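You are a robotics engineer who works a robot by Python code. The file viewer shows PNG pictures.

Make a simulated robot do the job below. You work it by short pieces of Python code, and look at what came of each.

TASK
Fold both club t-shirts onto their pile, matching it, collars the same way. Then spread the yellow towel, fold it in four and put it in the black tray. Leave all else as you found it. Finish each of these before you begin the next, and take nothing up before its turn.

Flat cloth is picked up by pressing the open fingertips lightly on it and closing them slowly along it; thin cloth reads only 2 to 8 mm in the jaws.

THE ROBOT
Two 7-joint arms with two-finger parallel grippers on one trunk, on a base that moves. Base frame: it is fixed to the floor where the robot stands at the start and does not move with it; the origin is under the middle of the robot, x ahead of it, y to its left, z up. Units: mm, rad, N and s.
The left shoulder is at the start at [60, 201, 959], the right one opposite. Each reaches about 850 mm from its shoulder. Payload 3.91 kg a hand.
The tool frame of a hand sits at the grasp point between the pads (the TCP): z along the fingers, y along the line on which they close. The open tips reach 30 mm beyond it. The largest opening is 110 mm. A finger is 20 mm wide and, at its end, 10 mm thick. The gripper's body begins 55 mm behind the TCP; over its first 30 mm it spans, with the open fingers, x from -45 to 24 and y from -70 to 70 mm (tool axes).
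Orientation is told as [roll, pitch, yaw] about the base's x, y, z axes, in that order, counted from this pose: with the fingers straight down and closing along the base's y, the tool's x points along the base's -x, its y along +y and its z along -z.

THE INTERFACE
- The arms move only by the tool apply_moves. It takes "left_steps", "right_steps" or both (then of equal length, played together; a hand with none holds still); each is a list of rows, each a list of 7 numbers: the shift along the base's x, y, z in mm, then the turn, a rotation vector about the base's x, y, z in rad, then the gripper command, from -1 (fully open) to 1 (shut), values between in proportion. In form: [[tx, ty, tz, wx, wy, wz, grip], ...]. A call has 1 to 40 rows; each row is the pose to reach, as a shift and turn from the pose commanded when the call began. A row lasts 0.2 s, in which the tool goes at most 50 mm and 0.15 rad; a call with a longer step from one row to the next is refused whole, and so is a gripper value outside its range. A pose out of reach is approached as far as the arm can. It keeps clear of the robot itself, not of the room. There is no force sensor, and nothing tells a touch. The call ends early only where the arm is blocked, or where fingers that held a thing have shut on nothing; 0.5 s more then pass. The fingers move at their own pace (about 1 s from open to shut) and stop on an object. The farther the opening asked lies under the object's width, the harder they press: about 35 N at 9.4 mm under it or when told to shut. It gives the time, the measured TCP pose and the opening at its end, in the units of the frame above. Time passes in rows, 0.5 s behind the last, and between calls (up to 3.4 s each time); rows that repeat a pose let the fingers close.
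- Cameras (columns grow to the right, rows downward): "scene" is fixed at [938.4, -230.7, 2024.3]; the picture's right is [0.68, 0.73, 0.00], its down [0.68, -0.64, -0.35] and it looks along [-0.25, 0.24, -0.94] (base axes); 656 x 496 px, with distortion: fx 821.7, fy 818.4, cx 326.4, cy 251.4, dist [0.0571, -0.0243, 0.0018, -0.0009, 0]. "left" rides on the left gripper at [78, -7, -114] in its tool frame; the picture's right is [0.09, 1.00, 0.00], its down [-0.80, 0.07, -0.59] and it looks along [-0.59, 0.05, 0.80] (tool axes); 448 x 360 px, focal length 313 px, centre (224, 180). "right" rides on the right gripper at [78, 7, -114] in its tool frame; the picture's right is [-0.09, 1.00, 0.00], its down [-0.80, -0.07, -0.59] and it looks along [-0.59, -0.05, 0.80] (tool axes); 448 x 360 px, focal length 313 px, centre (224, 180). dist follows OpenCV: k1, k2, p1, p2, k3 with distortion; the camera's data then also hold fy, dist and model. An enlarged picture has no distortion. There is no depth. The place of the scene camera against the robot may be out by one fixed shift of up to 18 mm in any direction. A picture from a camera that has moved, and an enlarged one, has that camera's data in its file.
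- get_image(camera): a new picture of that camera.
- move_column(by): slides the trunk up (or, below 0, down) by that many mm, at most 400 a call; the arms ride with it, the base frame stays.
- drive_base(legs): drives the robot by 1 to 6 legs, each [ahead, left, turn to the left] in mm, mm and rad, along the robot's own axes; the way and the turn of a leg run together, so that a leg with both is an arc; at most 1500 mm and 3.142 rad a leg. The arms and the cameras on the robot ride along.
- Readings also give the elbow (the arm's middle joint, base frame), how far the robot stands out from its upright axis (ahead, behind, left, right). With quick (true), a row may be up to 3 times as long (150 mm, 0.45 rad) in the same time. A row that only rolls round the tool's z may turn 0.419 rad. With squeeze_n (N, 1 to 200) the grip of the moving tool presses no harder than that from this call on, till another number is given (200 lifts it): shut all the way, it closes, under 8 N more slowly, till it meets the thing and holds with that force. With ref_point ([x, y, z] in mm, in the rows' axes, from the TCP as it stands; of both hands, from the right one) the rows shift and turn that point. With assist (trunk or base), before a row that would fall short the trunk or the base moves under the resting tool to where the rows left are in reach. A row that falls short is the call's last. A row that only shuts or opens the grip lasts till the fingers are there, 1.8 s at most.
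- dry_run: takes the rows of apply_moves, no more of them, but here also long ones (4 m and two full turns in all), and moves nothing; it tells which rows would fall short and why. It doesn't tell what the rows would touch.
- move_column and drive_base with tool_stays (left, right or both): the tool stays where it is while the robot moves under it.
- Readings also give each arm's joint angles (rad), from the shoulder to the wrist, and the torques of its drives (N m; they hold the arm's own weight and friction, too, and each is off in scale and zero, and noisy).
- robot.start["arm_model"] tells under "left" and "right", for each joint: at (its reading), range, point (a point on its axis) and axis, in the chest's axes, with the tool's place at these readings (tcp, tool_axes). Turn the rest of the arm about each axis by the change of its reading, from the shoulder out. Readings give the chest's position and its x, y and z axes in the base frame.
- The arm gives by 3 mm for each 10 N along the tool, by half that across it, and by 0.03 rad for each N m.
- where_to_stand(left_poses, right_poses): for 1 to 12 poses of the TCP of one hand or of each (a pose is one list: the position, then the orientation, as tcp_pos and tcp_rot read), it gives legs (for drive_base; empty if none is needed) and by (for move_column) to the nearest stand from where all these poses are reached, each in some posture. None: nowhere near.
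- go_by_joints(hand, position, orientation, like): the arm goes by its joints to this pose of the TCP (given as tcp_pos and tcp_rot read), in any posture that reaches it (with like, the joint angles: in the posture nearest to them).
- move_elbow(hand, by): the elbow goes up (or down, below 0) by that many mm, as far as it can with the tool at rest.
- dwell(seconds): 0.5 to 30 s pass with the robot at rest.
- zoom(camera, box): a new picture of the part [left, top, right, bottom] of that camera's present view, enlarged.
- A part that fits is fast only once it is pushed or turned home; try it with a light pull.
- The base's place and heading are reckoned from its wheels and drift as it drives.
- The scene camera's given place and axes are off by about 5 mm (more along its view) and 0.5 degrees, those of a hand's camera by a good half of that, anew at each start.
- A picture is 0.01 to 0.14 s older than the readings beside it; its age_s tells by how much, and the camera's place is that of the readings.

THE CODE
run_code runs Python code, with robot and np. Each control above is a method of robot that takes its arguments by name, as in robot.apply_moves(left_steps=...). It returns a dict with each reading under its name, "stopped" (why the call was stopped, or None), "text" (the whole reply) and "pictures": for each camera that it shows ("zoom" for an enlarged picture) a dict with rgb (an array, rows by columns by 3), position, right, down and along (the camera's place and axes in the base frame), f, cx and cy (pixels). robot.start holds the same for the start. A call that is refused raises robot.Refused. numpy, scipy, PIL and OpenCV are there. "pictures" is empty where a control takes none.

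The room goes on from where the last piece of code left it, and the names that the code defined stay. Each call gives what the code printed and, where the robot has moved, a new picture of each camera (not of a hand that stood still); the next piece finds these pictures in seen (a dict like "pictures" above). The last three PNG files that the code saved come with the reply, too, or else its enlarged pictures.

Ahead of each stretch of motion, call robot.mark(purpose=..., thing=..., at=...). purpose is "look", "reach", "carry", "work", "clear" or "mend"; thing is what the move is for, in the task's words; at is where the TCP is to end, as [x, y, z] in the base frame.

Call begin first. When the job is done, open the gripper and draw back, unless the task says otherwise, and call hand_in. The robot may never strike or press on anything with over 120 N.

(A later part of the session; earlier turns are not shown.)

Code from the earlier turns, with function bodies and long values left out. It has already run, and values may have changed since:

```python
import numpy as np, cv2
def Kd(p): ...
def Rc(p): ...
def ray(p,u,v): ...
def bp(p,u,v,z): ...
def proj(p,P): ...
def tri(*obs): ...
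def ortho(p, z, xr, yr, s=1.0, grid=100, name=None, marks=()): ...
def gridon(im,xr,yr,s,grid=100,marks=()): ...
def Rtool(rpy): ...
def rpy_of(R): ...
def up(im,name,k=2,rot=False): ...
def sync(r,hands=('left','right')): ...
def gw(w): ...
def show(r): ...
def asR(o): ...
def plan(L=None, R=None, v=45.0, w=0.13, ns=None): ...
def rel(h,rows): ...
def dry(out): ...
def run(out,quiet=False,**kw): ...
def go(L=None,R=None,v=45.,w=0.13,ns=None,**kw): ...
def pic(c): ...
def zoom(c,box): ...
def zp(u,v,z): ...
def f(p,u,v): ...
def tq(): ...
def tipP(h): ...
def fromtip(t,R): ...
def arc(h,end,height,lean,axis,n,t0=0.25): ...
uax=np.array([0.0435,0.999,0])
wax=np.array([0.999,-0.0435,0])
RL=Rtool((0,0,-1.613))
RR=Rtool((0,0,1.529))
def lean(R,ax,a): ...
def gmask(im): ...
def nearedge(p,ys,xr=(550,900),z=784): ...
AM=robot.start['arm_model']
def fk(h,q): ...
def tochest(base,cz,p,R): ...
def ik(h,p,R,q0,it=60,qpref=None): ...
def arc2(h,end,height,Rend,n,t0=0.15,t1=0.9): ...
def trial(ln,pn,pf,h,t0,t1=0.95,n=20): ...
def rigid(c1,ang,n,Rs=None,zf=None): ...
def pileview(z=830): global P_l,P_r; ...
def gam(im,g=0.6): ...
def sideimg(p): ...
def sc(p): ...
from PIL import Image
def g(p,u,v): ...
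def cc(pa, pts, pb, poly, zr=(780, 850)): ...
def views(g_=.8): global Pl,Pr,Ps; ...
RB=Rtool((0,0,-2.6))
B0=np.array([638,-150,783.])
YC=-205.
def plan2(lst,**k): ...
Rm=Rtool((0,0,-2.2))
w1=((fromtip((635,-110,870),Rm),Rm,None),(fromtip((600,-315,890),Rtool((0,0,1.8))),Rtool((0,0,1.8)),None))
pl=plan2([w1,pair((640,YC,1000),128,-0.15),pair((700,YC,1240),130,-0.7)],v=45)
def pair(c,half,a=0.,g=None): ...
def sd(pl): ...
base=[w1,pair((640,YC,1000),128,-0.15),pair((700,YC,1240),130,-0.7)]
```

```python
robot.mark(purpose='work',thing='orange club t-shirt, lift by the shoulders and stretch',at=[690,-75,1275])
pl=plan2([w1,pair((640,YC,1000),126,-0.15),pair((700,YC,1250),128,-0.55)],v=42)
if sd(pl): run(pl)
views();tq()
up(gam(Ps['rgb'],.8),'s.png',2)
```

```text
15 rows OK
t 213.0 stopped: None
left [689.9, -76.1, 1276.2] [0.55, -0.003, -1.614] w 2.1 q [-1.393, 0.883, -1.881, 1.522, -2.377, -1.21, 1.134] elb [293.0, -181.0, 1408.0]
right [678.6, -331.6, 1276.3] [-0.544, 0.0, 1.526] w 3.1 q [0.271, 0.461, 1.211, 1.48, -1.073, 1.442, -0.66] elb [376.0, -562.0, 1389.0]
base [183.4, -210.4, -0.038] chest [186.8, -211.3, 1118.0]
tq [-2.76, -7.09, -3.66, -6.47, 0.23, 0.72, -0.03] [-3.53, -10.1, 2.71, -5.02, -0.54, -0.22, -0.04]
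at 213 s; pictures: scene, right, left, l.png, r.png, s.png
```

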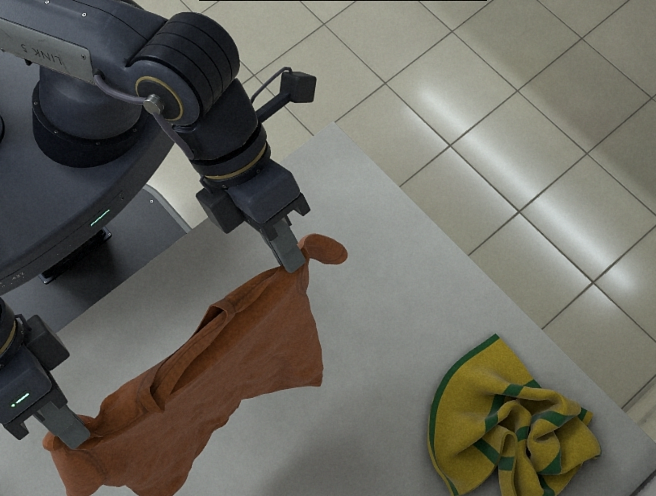

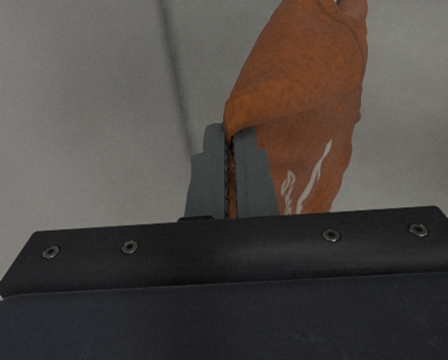

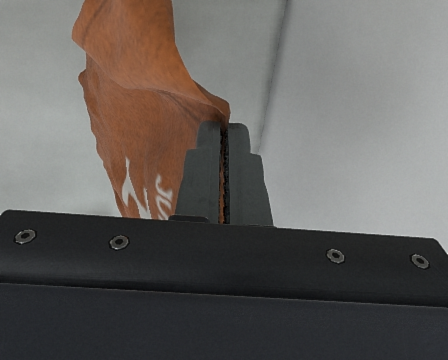

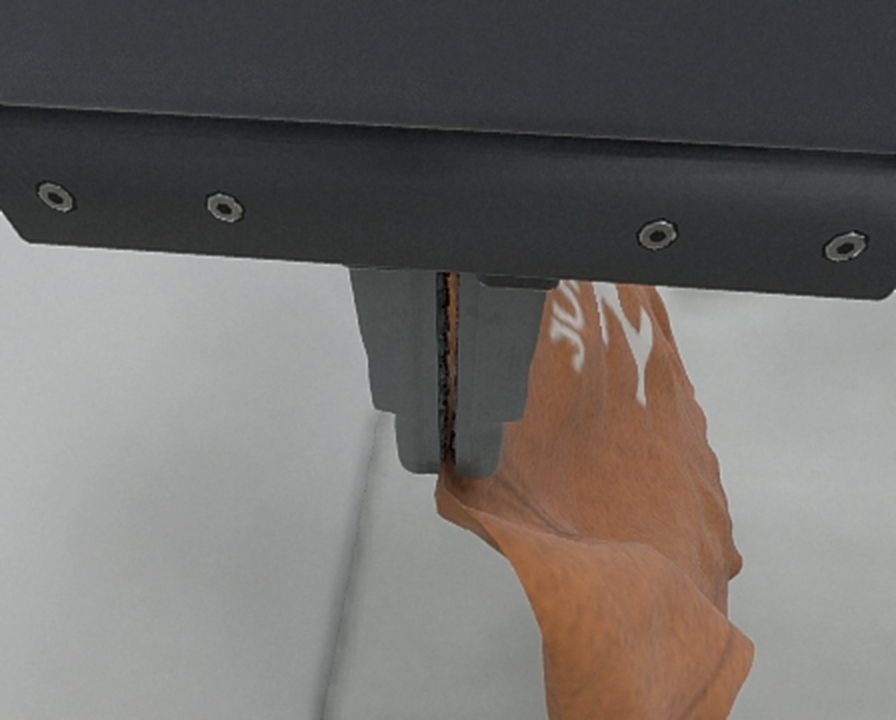

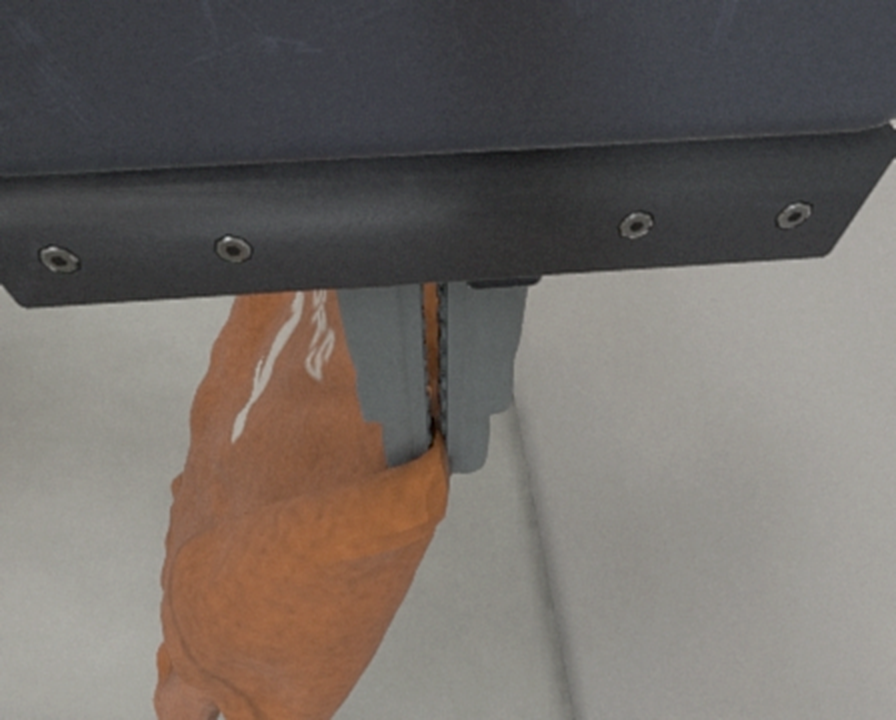

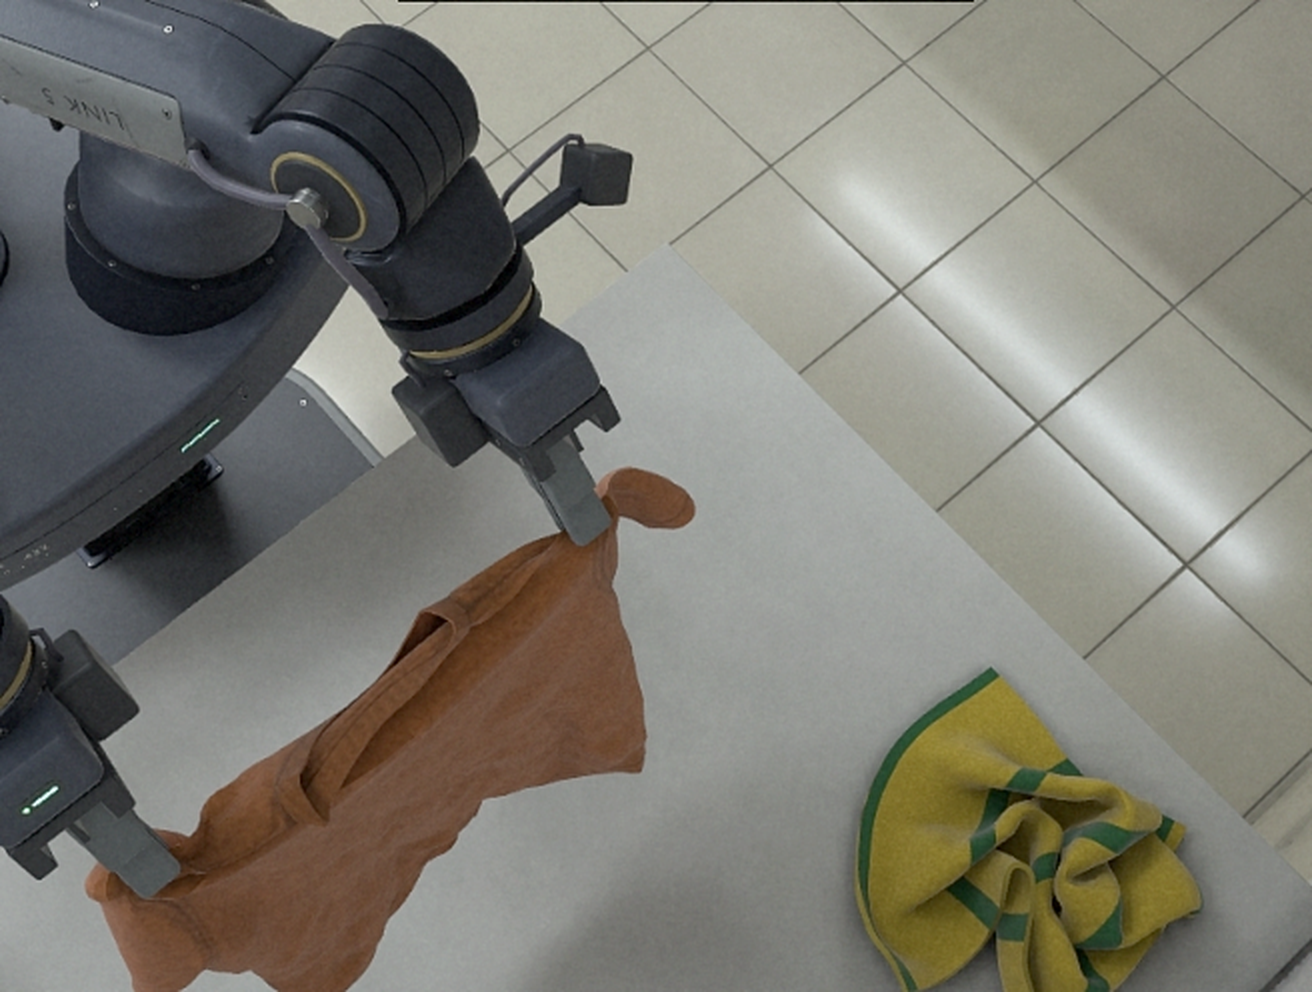

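```python
z1=zoom('scene',[20,210,380,496]); up(gam(z1['rgb'],.65),'s.png',2)
z2=zoom('scene',[20,380,180,496]); up(gam(z2['rgb'],.65),'a.png',2)
Pl=pic('left');Pr=pic('right')
Image.fromarray(np.hstack([cv2.resize(gam(Pl['rgb'],.8)[::-1,::-1],None,fx=1.5,fy=1.5),cv2.resize(gam(Pr['rgb'],.8)[::-1,::-1],None,fx=1.5,fy=1.5)])).save('b.png')
```

```text
at 217 s; pictures: s.png, a.png, b.png
```

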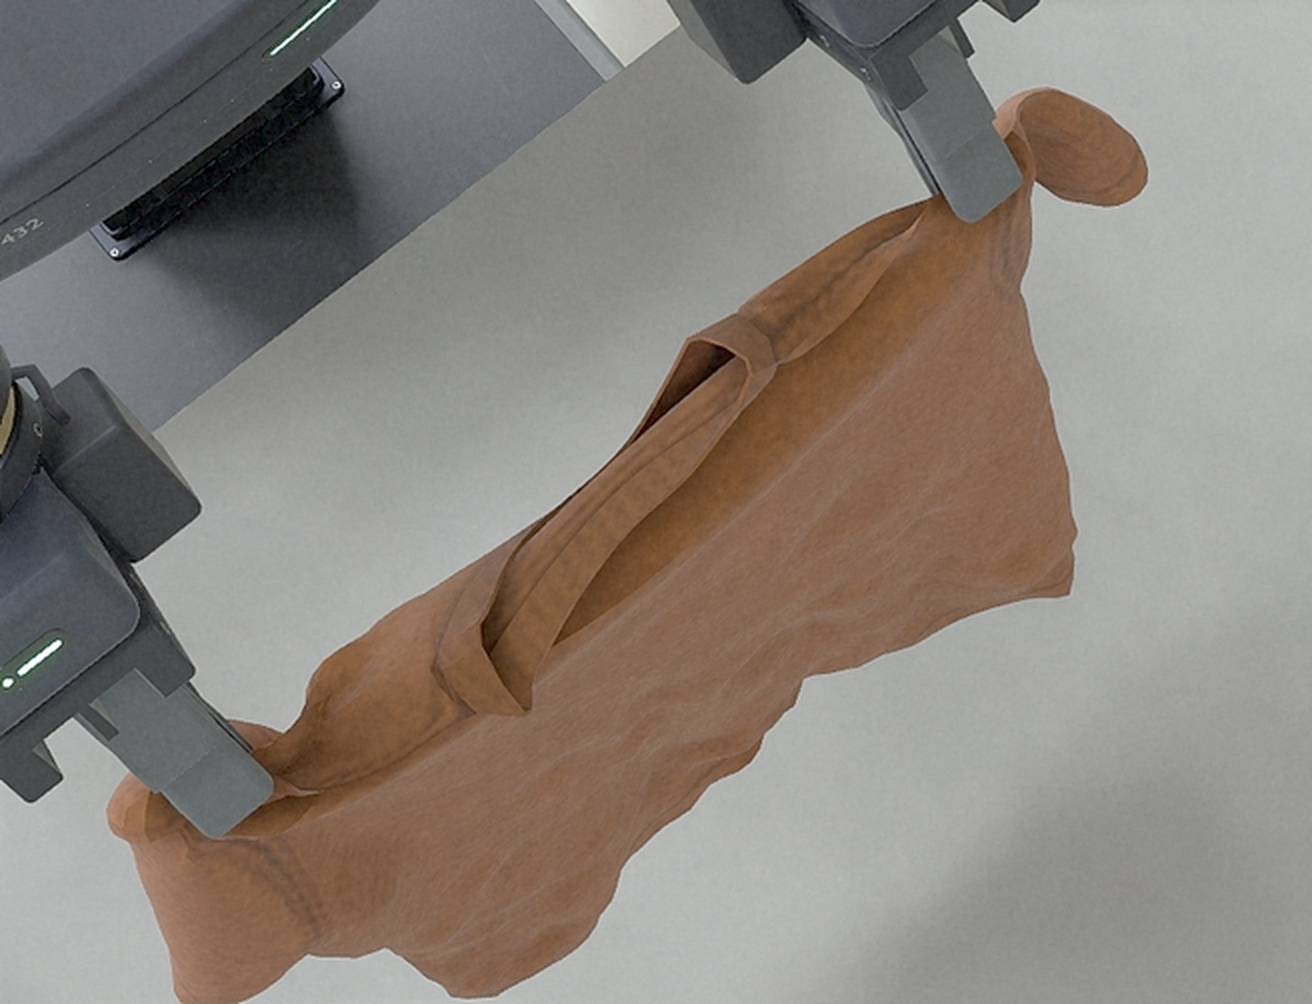

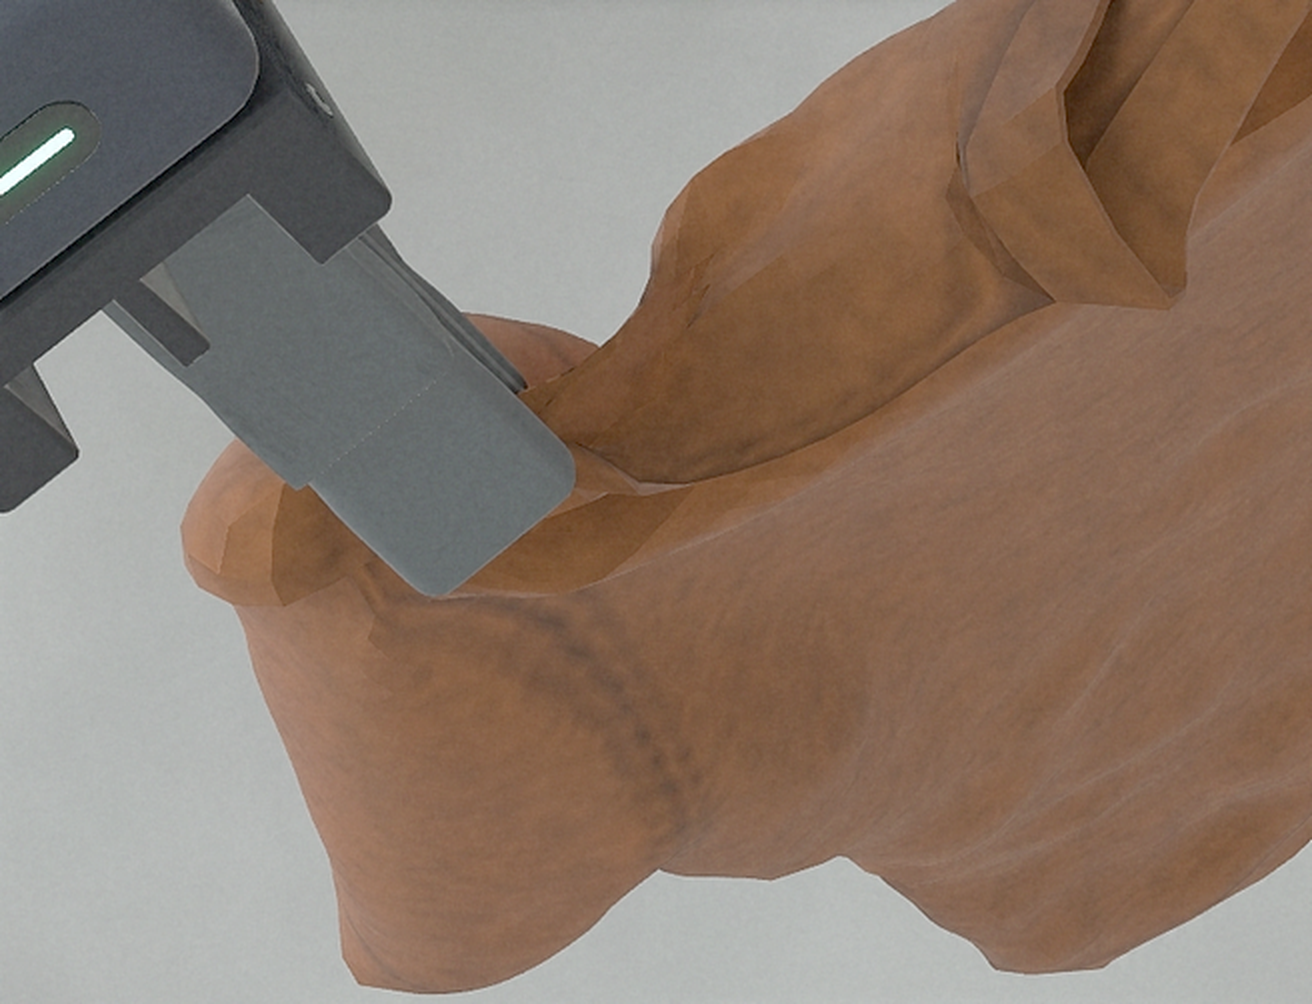

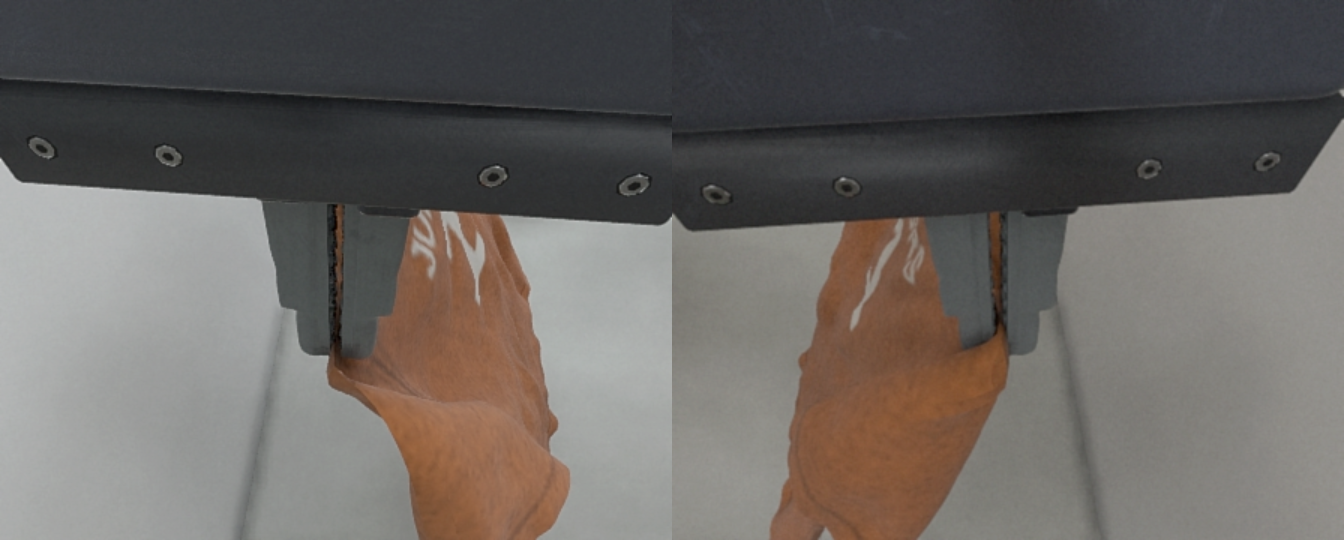

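```python
def cl(x): return -200-0.0435*(x-490)
fw=[pair((945,cl(945),1215),133,-0.75)]
for xe,a in((480,-0.5),(490,-0.5),(500,-0.5),(490,-0.4),(480,-0.3),(510,-0.6)):
    dn=[pair((925,cl(925),1165),133,-0.75),pair((850,cl(850),1070),133,-0.7),pair((640,cl(640),875),133,-0.55),pair((540,cl(540),812),133,a),pair((xe,cl(xe),792),133,a)]
    print(xe,a,end=' ');sd(plan2(fw+dn,v=35))
```

```text
480 -0.5 28 rows left hand would fall short: row 28 (row 28: the arm would meet the robot's body; short by 20.0 mm and 0.0 rad; the last pose is in reach with the trunk moved by -250.0 mm | right hand would fall short: row 28 (row 28: the arm would meet the robot's body; short by 20.0 mm and 0.0 rad; the last pose is in reach with the trunk moved by -200.0 m
490 -0.5 28 rows left hand would fall short: row 28 (row 28: the arm would meet the robot's body; short by 10.0 mm and 0.0 rad; the last pose is in reach with the trunk moved by -200.0 mm | right hand would fall short: row 28 (row 28: the arm would meet the robot's body; short by 11.0 mm and 0.0 rad; the last pose is in reach with the trunk moved by -50.0 mm
500 -0.5 28 rows OK
490 -0.4 28 rows OK
480 -0.3 28 rows OK
510 -0.6 28 rows left hand would fall short: row 28 (row 28: the arm would meet the robot's body; short by 14.0 mm and 0.0 rad; the last pose is in reach with the trunk moved by -50.0 mm; | right hand would fall short: row 28 (row 28: the arm would meet the robot's body; short by 15.0 mm and 0.0 rad; the last pose is in reach with the trunk moved by -50.0 mm
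at 217 s; pictures: scene
```

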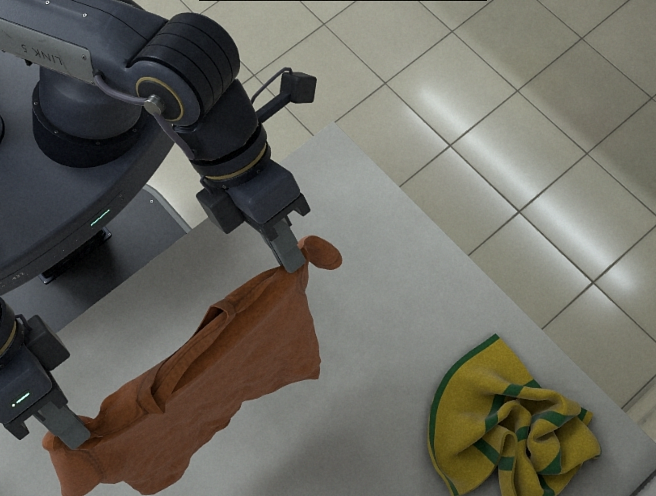

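```python
robot.mark(purpose='work',thing='orange club t-shirt, lay it out flat on its front',at=[490,-200,820])
def smooth(c0,c1,h0,h1,a0,a1,n):
    L=[]
    for j in range(1,n+1):
        s=(1-np.cos(np.pi*j/n))/2
        L.append(pair(np.array(c0)+(np.array(c1)-np.array(c0))*s,h0+(h1-h0)*s,a0+(a1-a0)*s))
    return L
pl=plan2(smooth((700,YC,1250),(945,cl(945)-8,1222),128,133,-0.55,-0.75,10),v=49)
if sd(pl): run(pl)
views();tq()
up(gam(Ps['rgb'],.8),'s.png',2)
```

```text
10 rows OK
t 219.1 stopped: None
left [930.7, -93.1, 1243.1] [0.751, -0.002, -1.616] w 2.1 q [-0.651, 1.108, -1.51, 0.742, -2.112, -1.072, 1.314] elb [489.0, -142.0, 1323.0]
right [919.2, -358.6, 1244.0] [-0.747, 0.003, 1.532] w 3.1 q [-0.012, 0.965, 0.969, 0.709, -1.424, 1.227, -1.052] elb [511.9, -488.0, 1300.0]
base [183.4, -210.4, -0.038] chest [188.4, -211.2, 1118.0]
tq [-6.21, -17.7, -4.16, -4.78, -0.21, 0.94, 0.02] [-5.63, -18.05, 2.21, -3.32, -0.64, -0.48, -0.05]
at 219 s; pictures: scene, right, left, l.png, r.png, s.png
```

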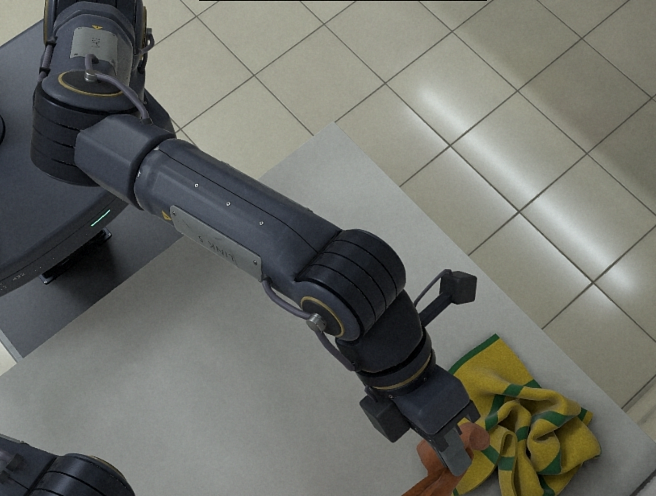

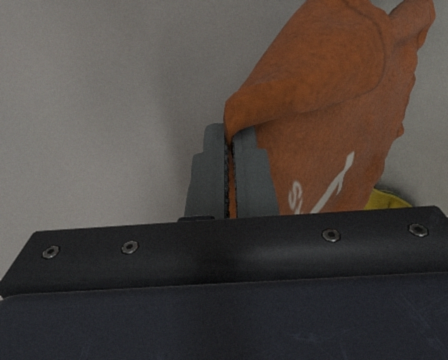

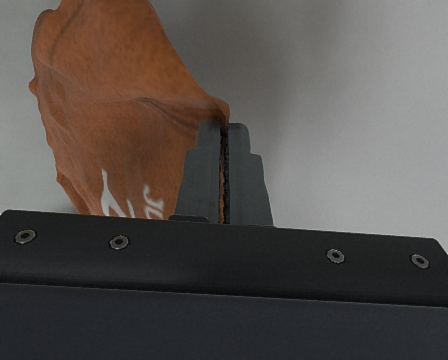

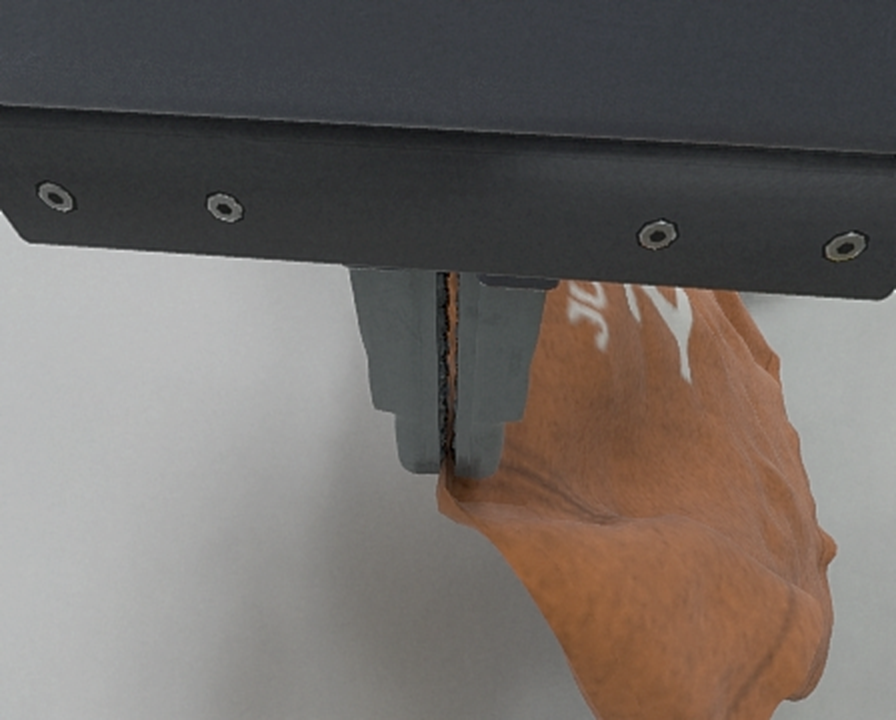

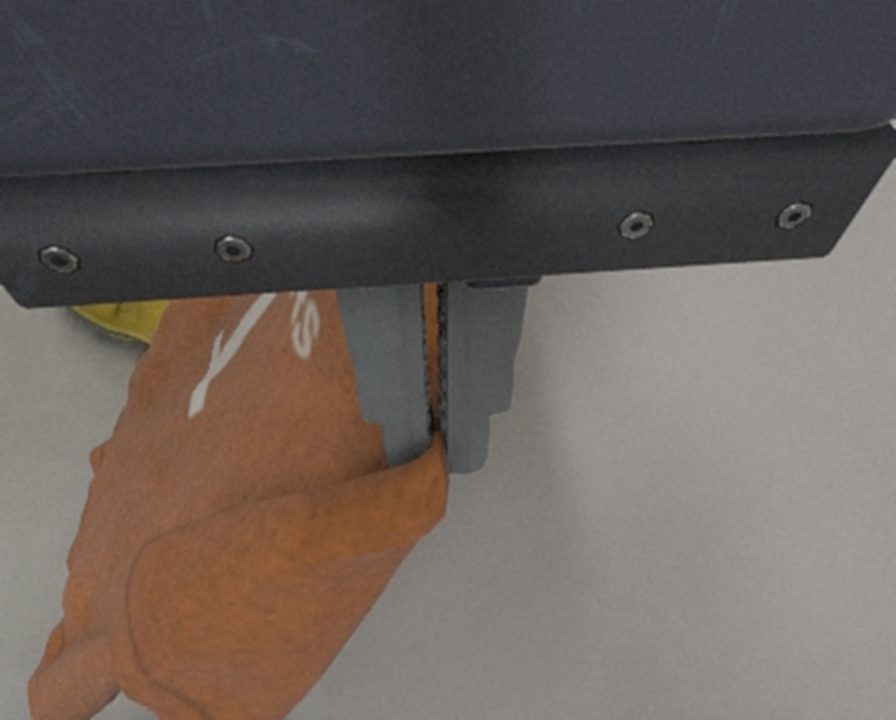

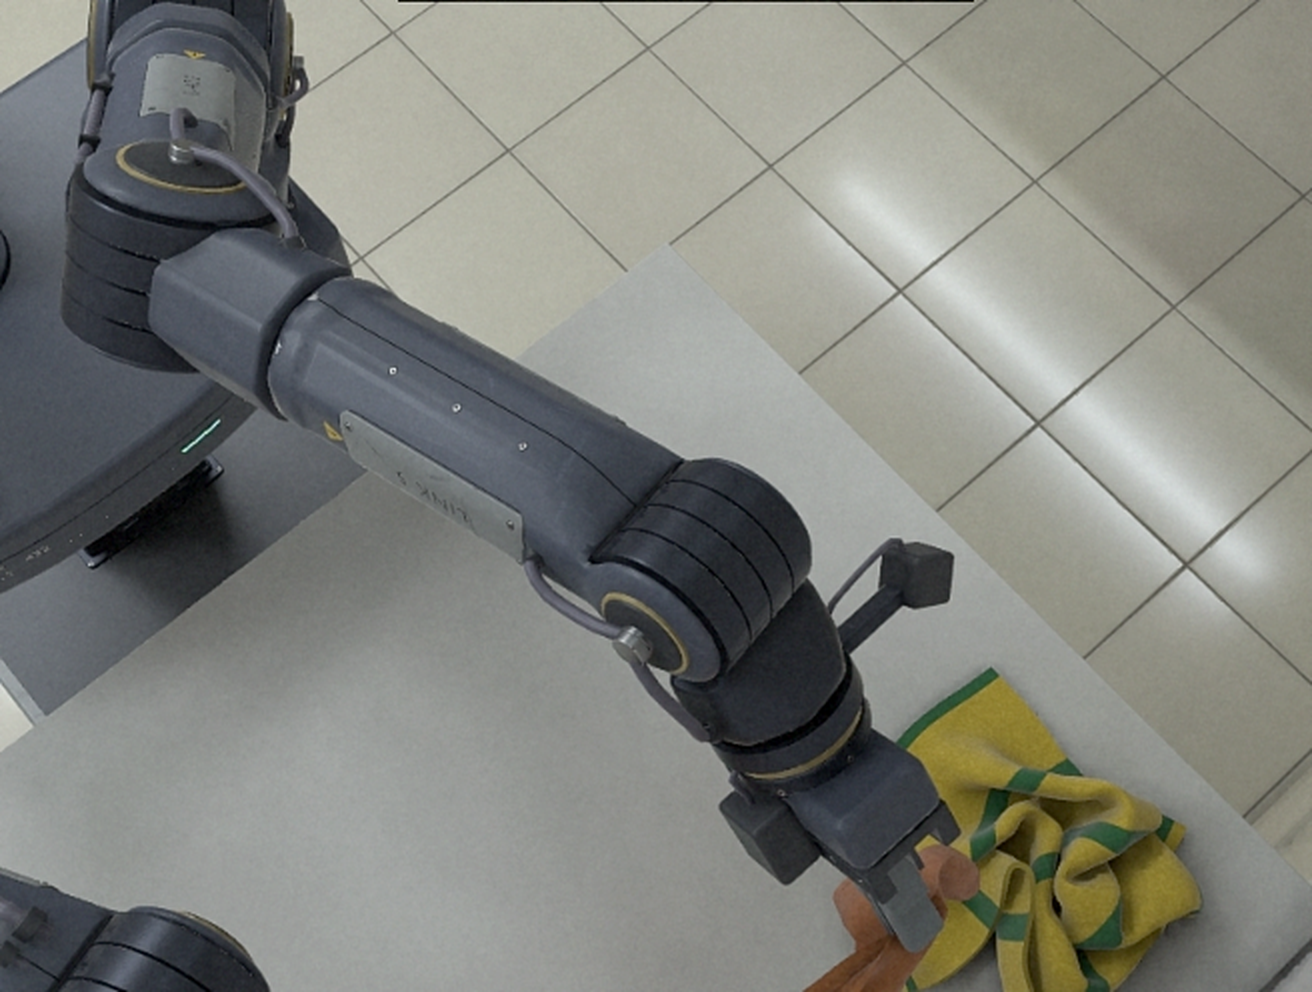

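```python
def cl2(x): return cl(x)-8*(x-490)/455
dn=[pair((x,cl2(x),780+h),133,a) for x,h,a in((930,432,-.75),(890,397,-.75),(785,305,-.72),(670,200,-.65),(572,105,-.55),(520,42,-.48),(490,12,-.4))]
pl=plan2(dn,v=36)
if sd(pl): run(pl)
views();tq()
up(gam(Ps['rgb'],.8),'s.png',2)
```

```text
21 rows OK
t 225.6 stopped: None
left [483.6, -66.0, 820.1] [0.403, 0.0, -1.613] w 2.1 q [-1.079, 1.611, -0.85, 2.55, -0.407, -0.96, -0.349] elb [401.0, -302.0, 1208.0]
right [472.3, -331.9, 820.5] [-0.407, -0.002, 1.531] w 3.1 q [0.344, 1.328, 0.543, 2.499, -2.436, 1.339, 0.744] elb [541.0, -558.0, 1157.0]
base [183.4, -210.4, -0.038] chest [186.9, -211.7, 1118.3]
tq [-2.45, -10.01, -2.61, 3.28, 0.56, 0.43, 0.02] [-3.39, -9.3, 1.06, 2.72, 0.29, 0.63, -0.07]
at 226 s; pictures: scene, right, left, l.png, r.png, s.png
```

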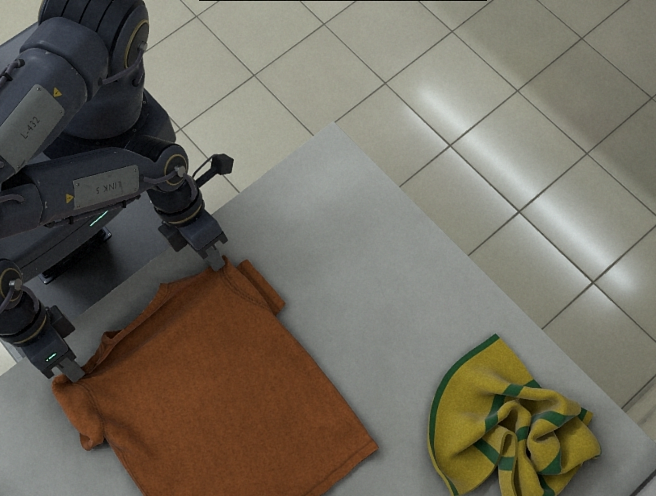

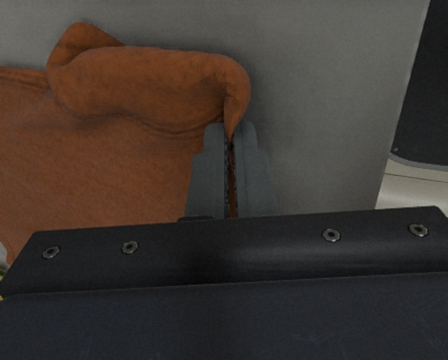

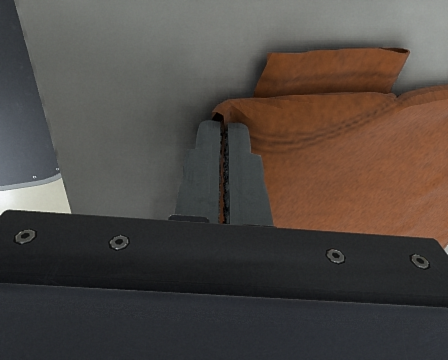

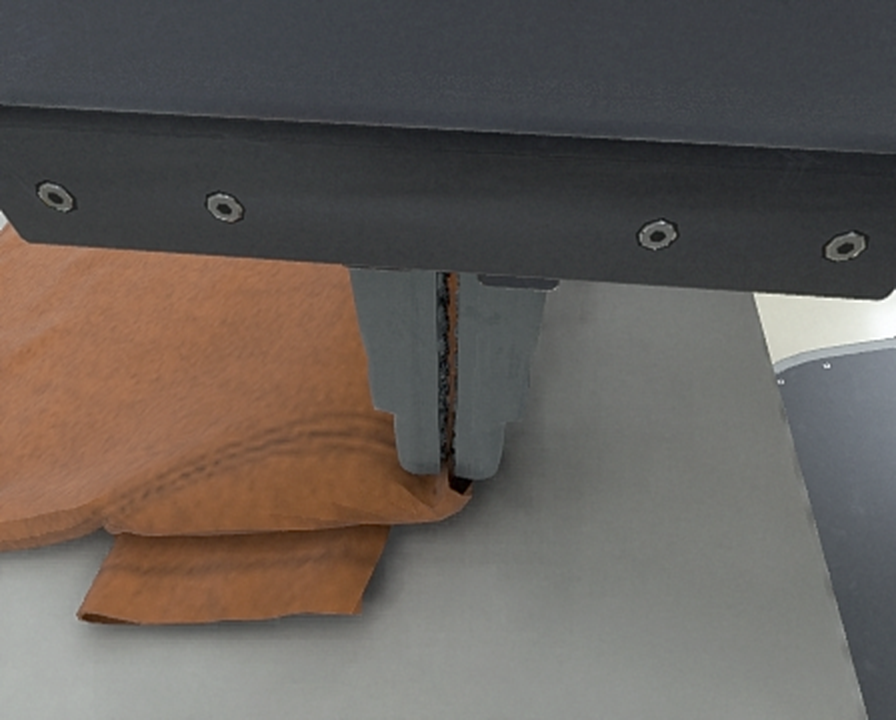

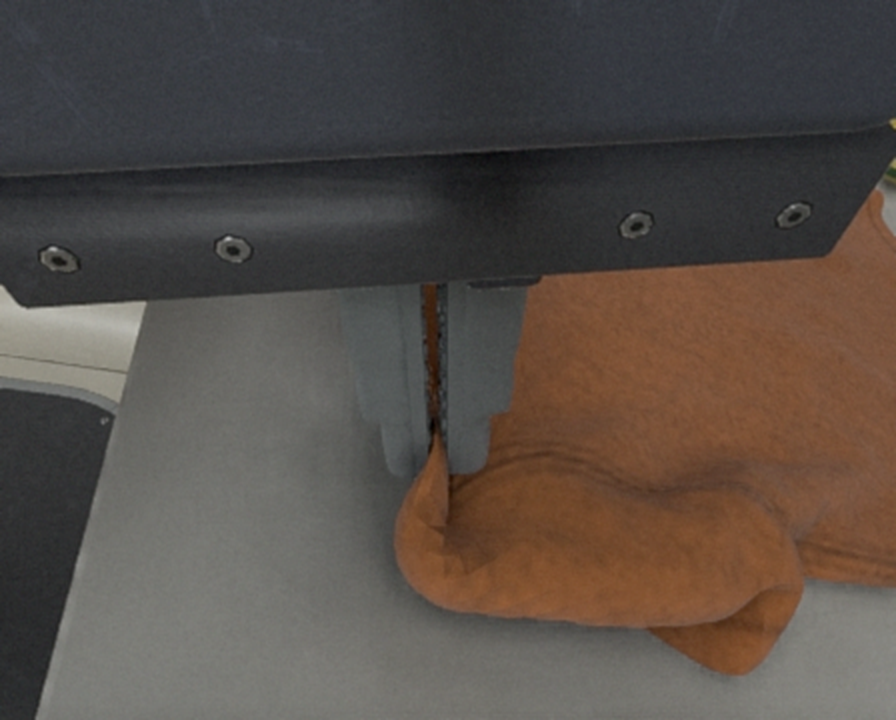

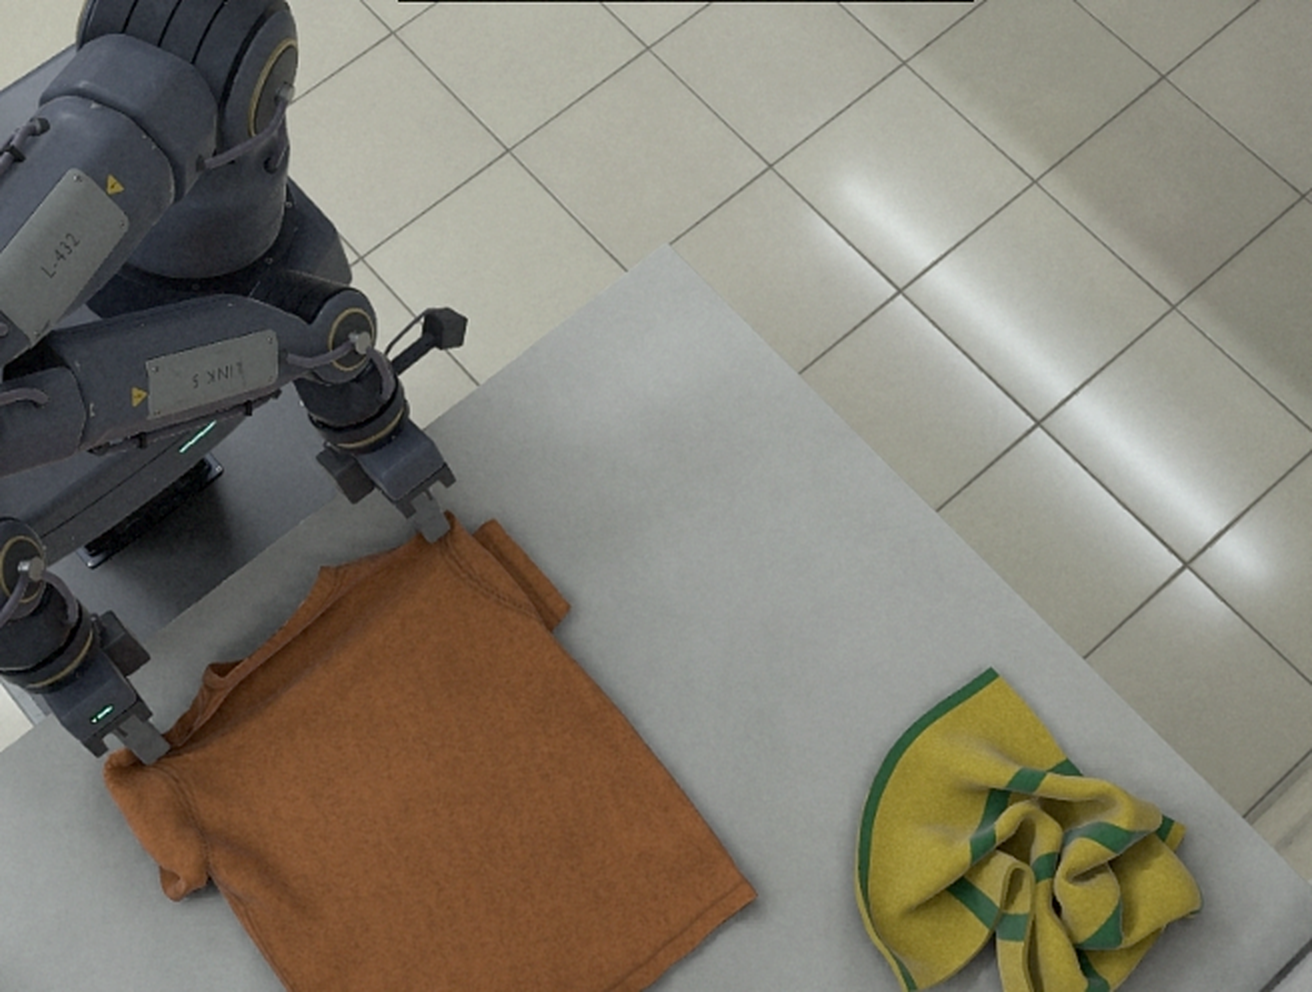

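```python
z1=zoom('scene',[40,240,300,460]); up(gam(z1['rgb'],.65),'s.png',2)
z2=zoom('scene',[40,250,400,496])
ortho(sc(z2),785,(400,940),(-480,80),1.9,50,'o.png')
z3=zoom('right',[20,0,290,200]); up(gam(z3['rgb'],.7),'r.png',2,True)
```

```text
at 226 s; pictures: s.png, o.png, r.png
```

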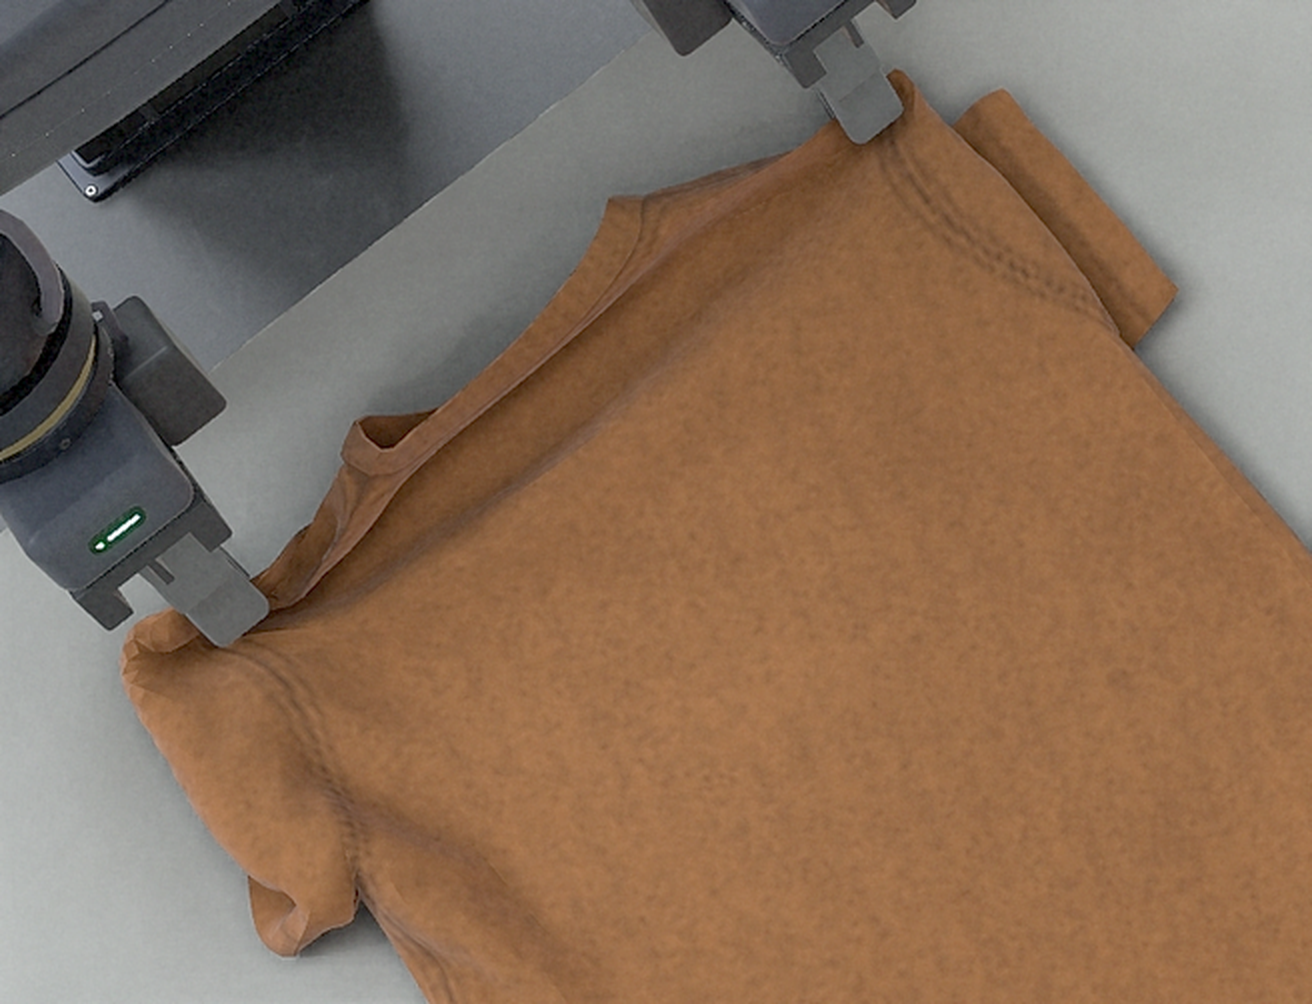

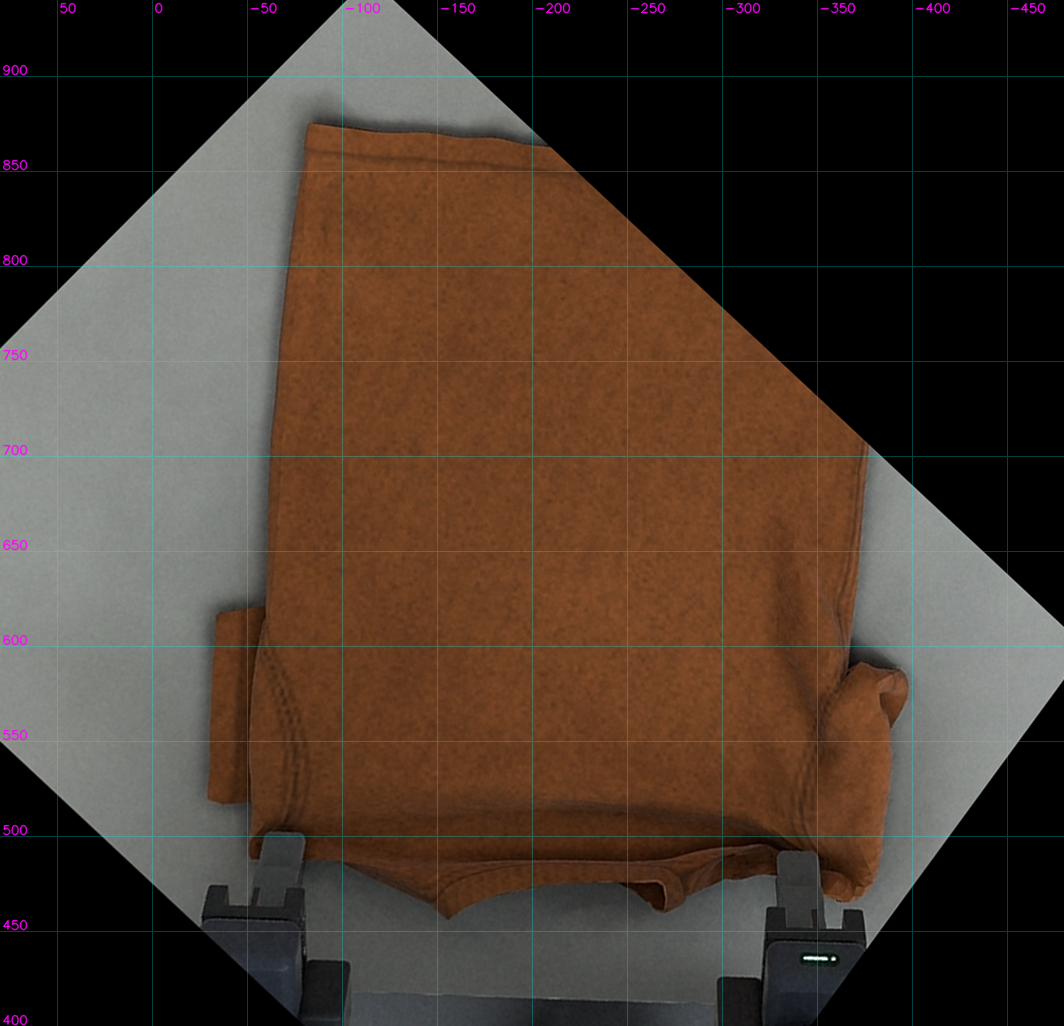

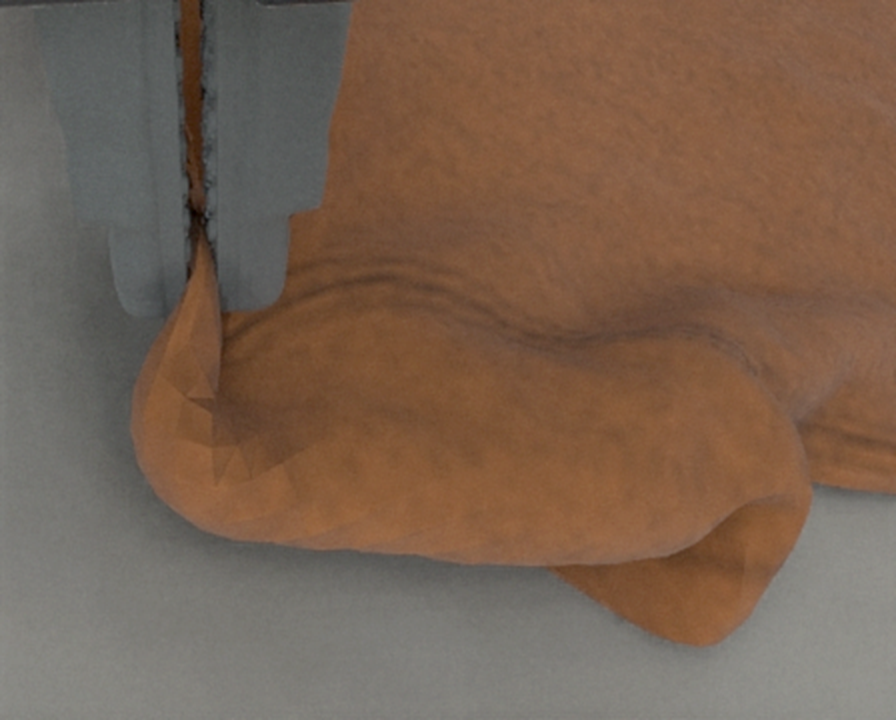

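```python
robot.mark(purpose='clear',thing='orange club t-shirt',at=[490,-60,900])
pl=plan2([pair((484,-200,790),135,-0.33,gw(8)),pair((474,-200,792),135,-0.2,gw(26)),pair((470,-200,815),135,-0.12,gw(30)),pair((490,-200,870),150,0,gw(36))],ns=[2,3,2,2])
if sd(pl): run(pl)
views()
z2=zoom('scene',[40,250,400,496])
ortho(sc(z2),785,(400,940),(-480,80),1.9,50,'o.png')
for h in ('left','right'): print(h,np.round(AM[h]['at'],2),np.round(AM[h]['axis'],2).tolist(),np.round(AM[h]['point']).tolist())
```

```text
9 rows OK
t 228.3 stopped: None
left [496.7, -49.2, 901.1] [-0.002, 0.002, -1.609] w 35.9 q [-1.0, 0.99, -1.096, 2.372, -1.977, -0.539, 0.604] elb [399.0, -178.0, 1374.0]
right [483.4, -348.9, 901.1] [0.0, -0.004, 1.532] w 36.4 q [0.457, 0.874, 0.843, 2.344, -1.415, 0.969, -0.037] elb [462.0, -605.0, 1283.1]
base [183.4, -210.5, -0.038] chest [186.8, -211.6, 1118.4]
left [-0.15  0.39  0.02  1.34 -0.35  1.48  0.21] [[-0.0, 0.34, 0.94], [0.15, 0.93, -0.34], [-0.37, -0.26, -0.89], [0.17, 0.92, -0.34], [-0.97, 0.21, 0.09], [0.21, 0.98, 0.0], [-0.0, -0.0, 1.0]] [[59.0, 146.0, -151.0], [58.0, 201.0, 0.0], [96.0, 228.0, 91.0], [184.0, 290.0, 301.0], [282.0, 270.0, 292.0], [488.0, 225.0, 273.0], [489.0, 226.0, 203.0]]
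right [-0.37  0.23  0.14  1.9  -0.36  1.21  0.67] [[0.0, 0.34, -0.94], [-0.36, 0.88, 0.32], [0.21, -0.26, 0.94], [-0.49, 0.81, 0.33], [0.73, 0.58, -0.35], [-0.62, 0.78, -0.0], [0.0, 0.0, -1.0]] [[59.0, -146.0, -151.0], [58.0, -202.0, 0.0], [80.0, -228.0, 96.0], [129.0, -289.0, 319.0], [202.0, -231.0, 284.0], [358.0, -107.0, 210.0], [358.0, -107.0, 140.0]]
at 228 s; pictures: scene, right, left, l.png, r.png, o.png
```

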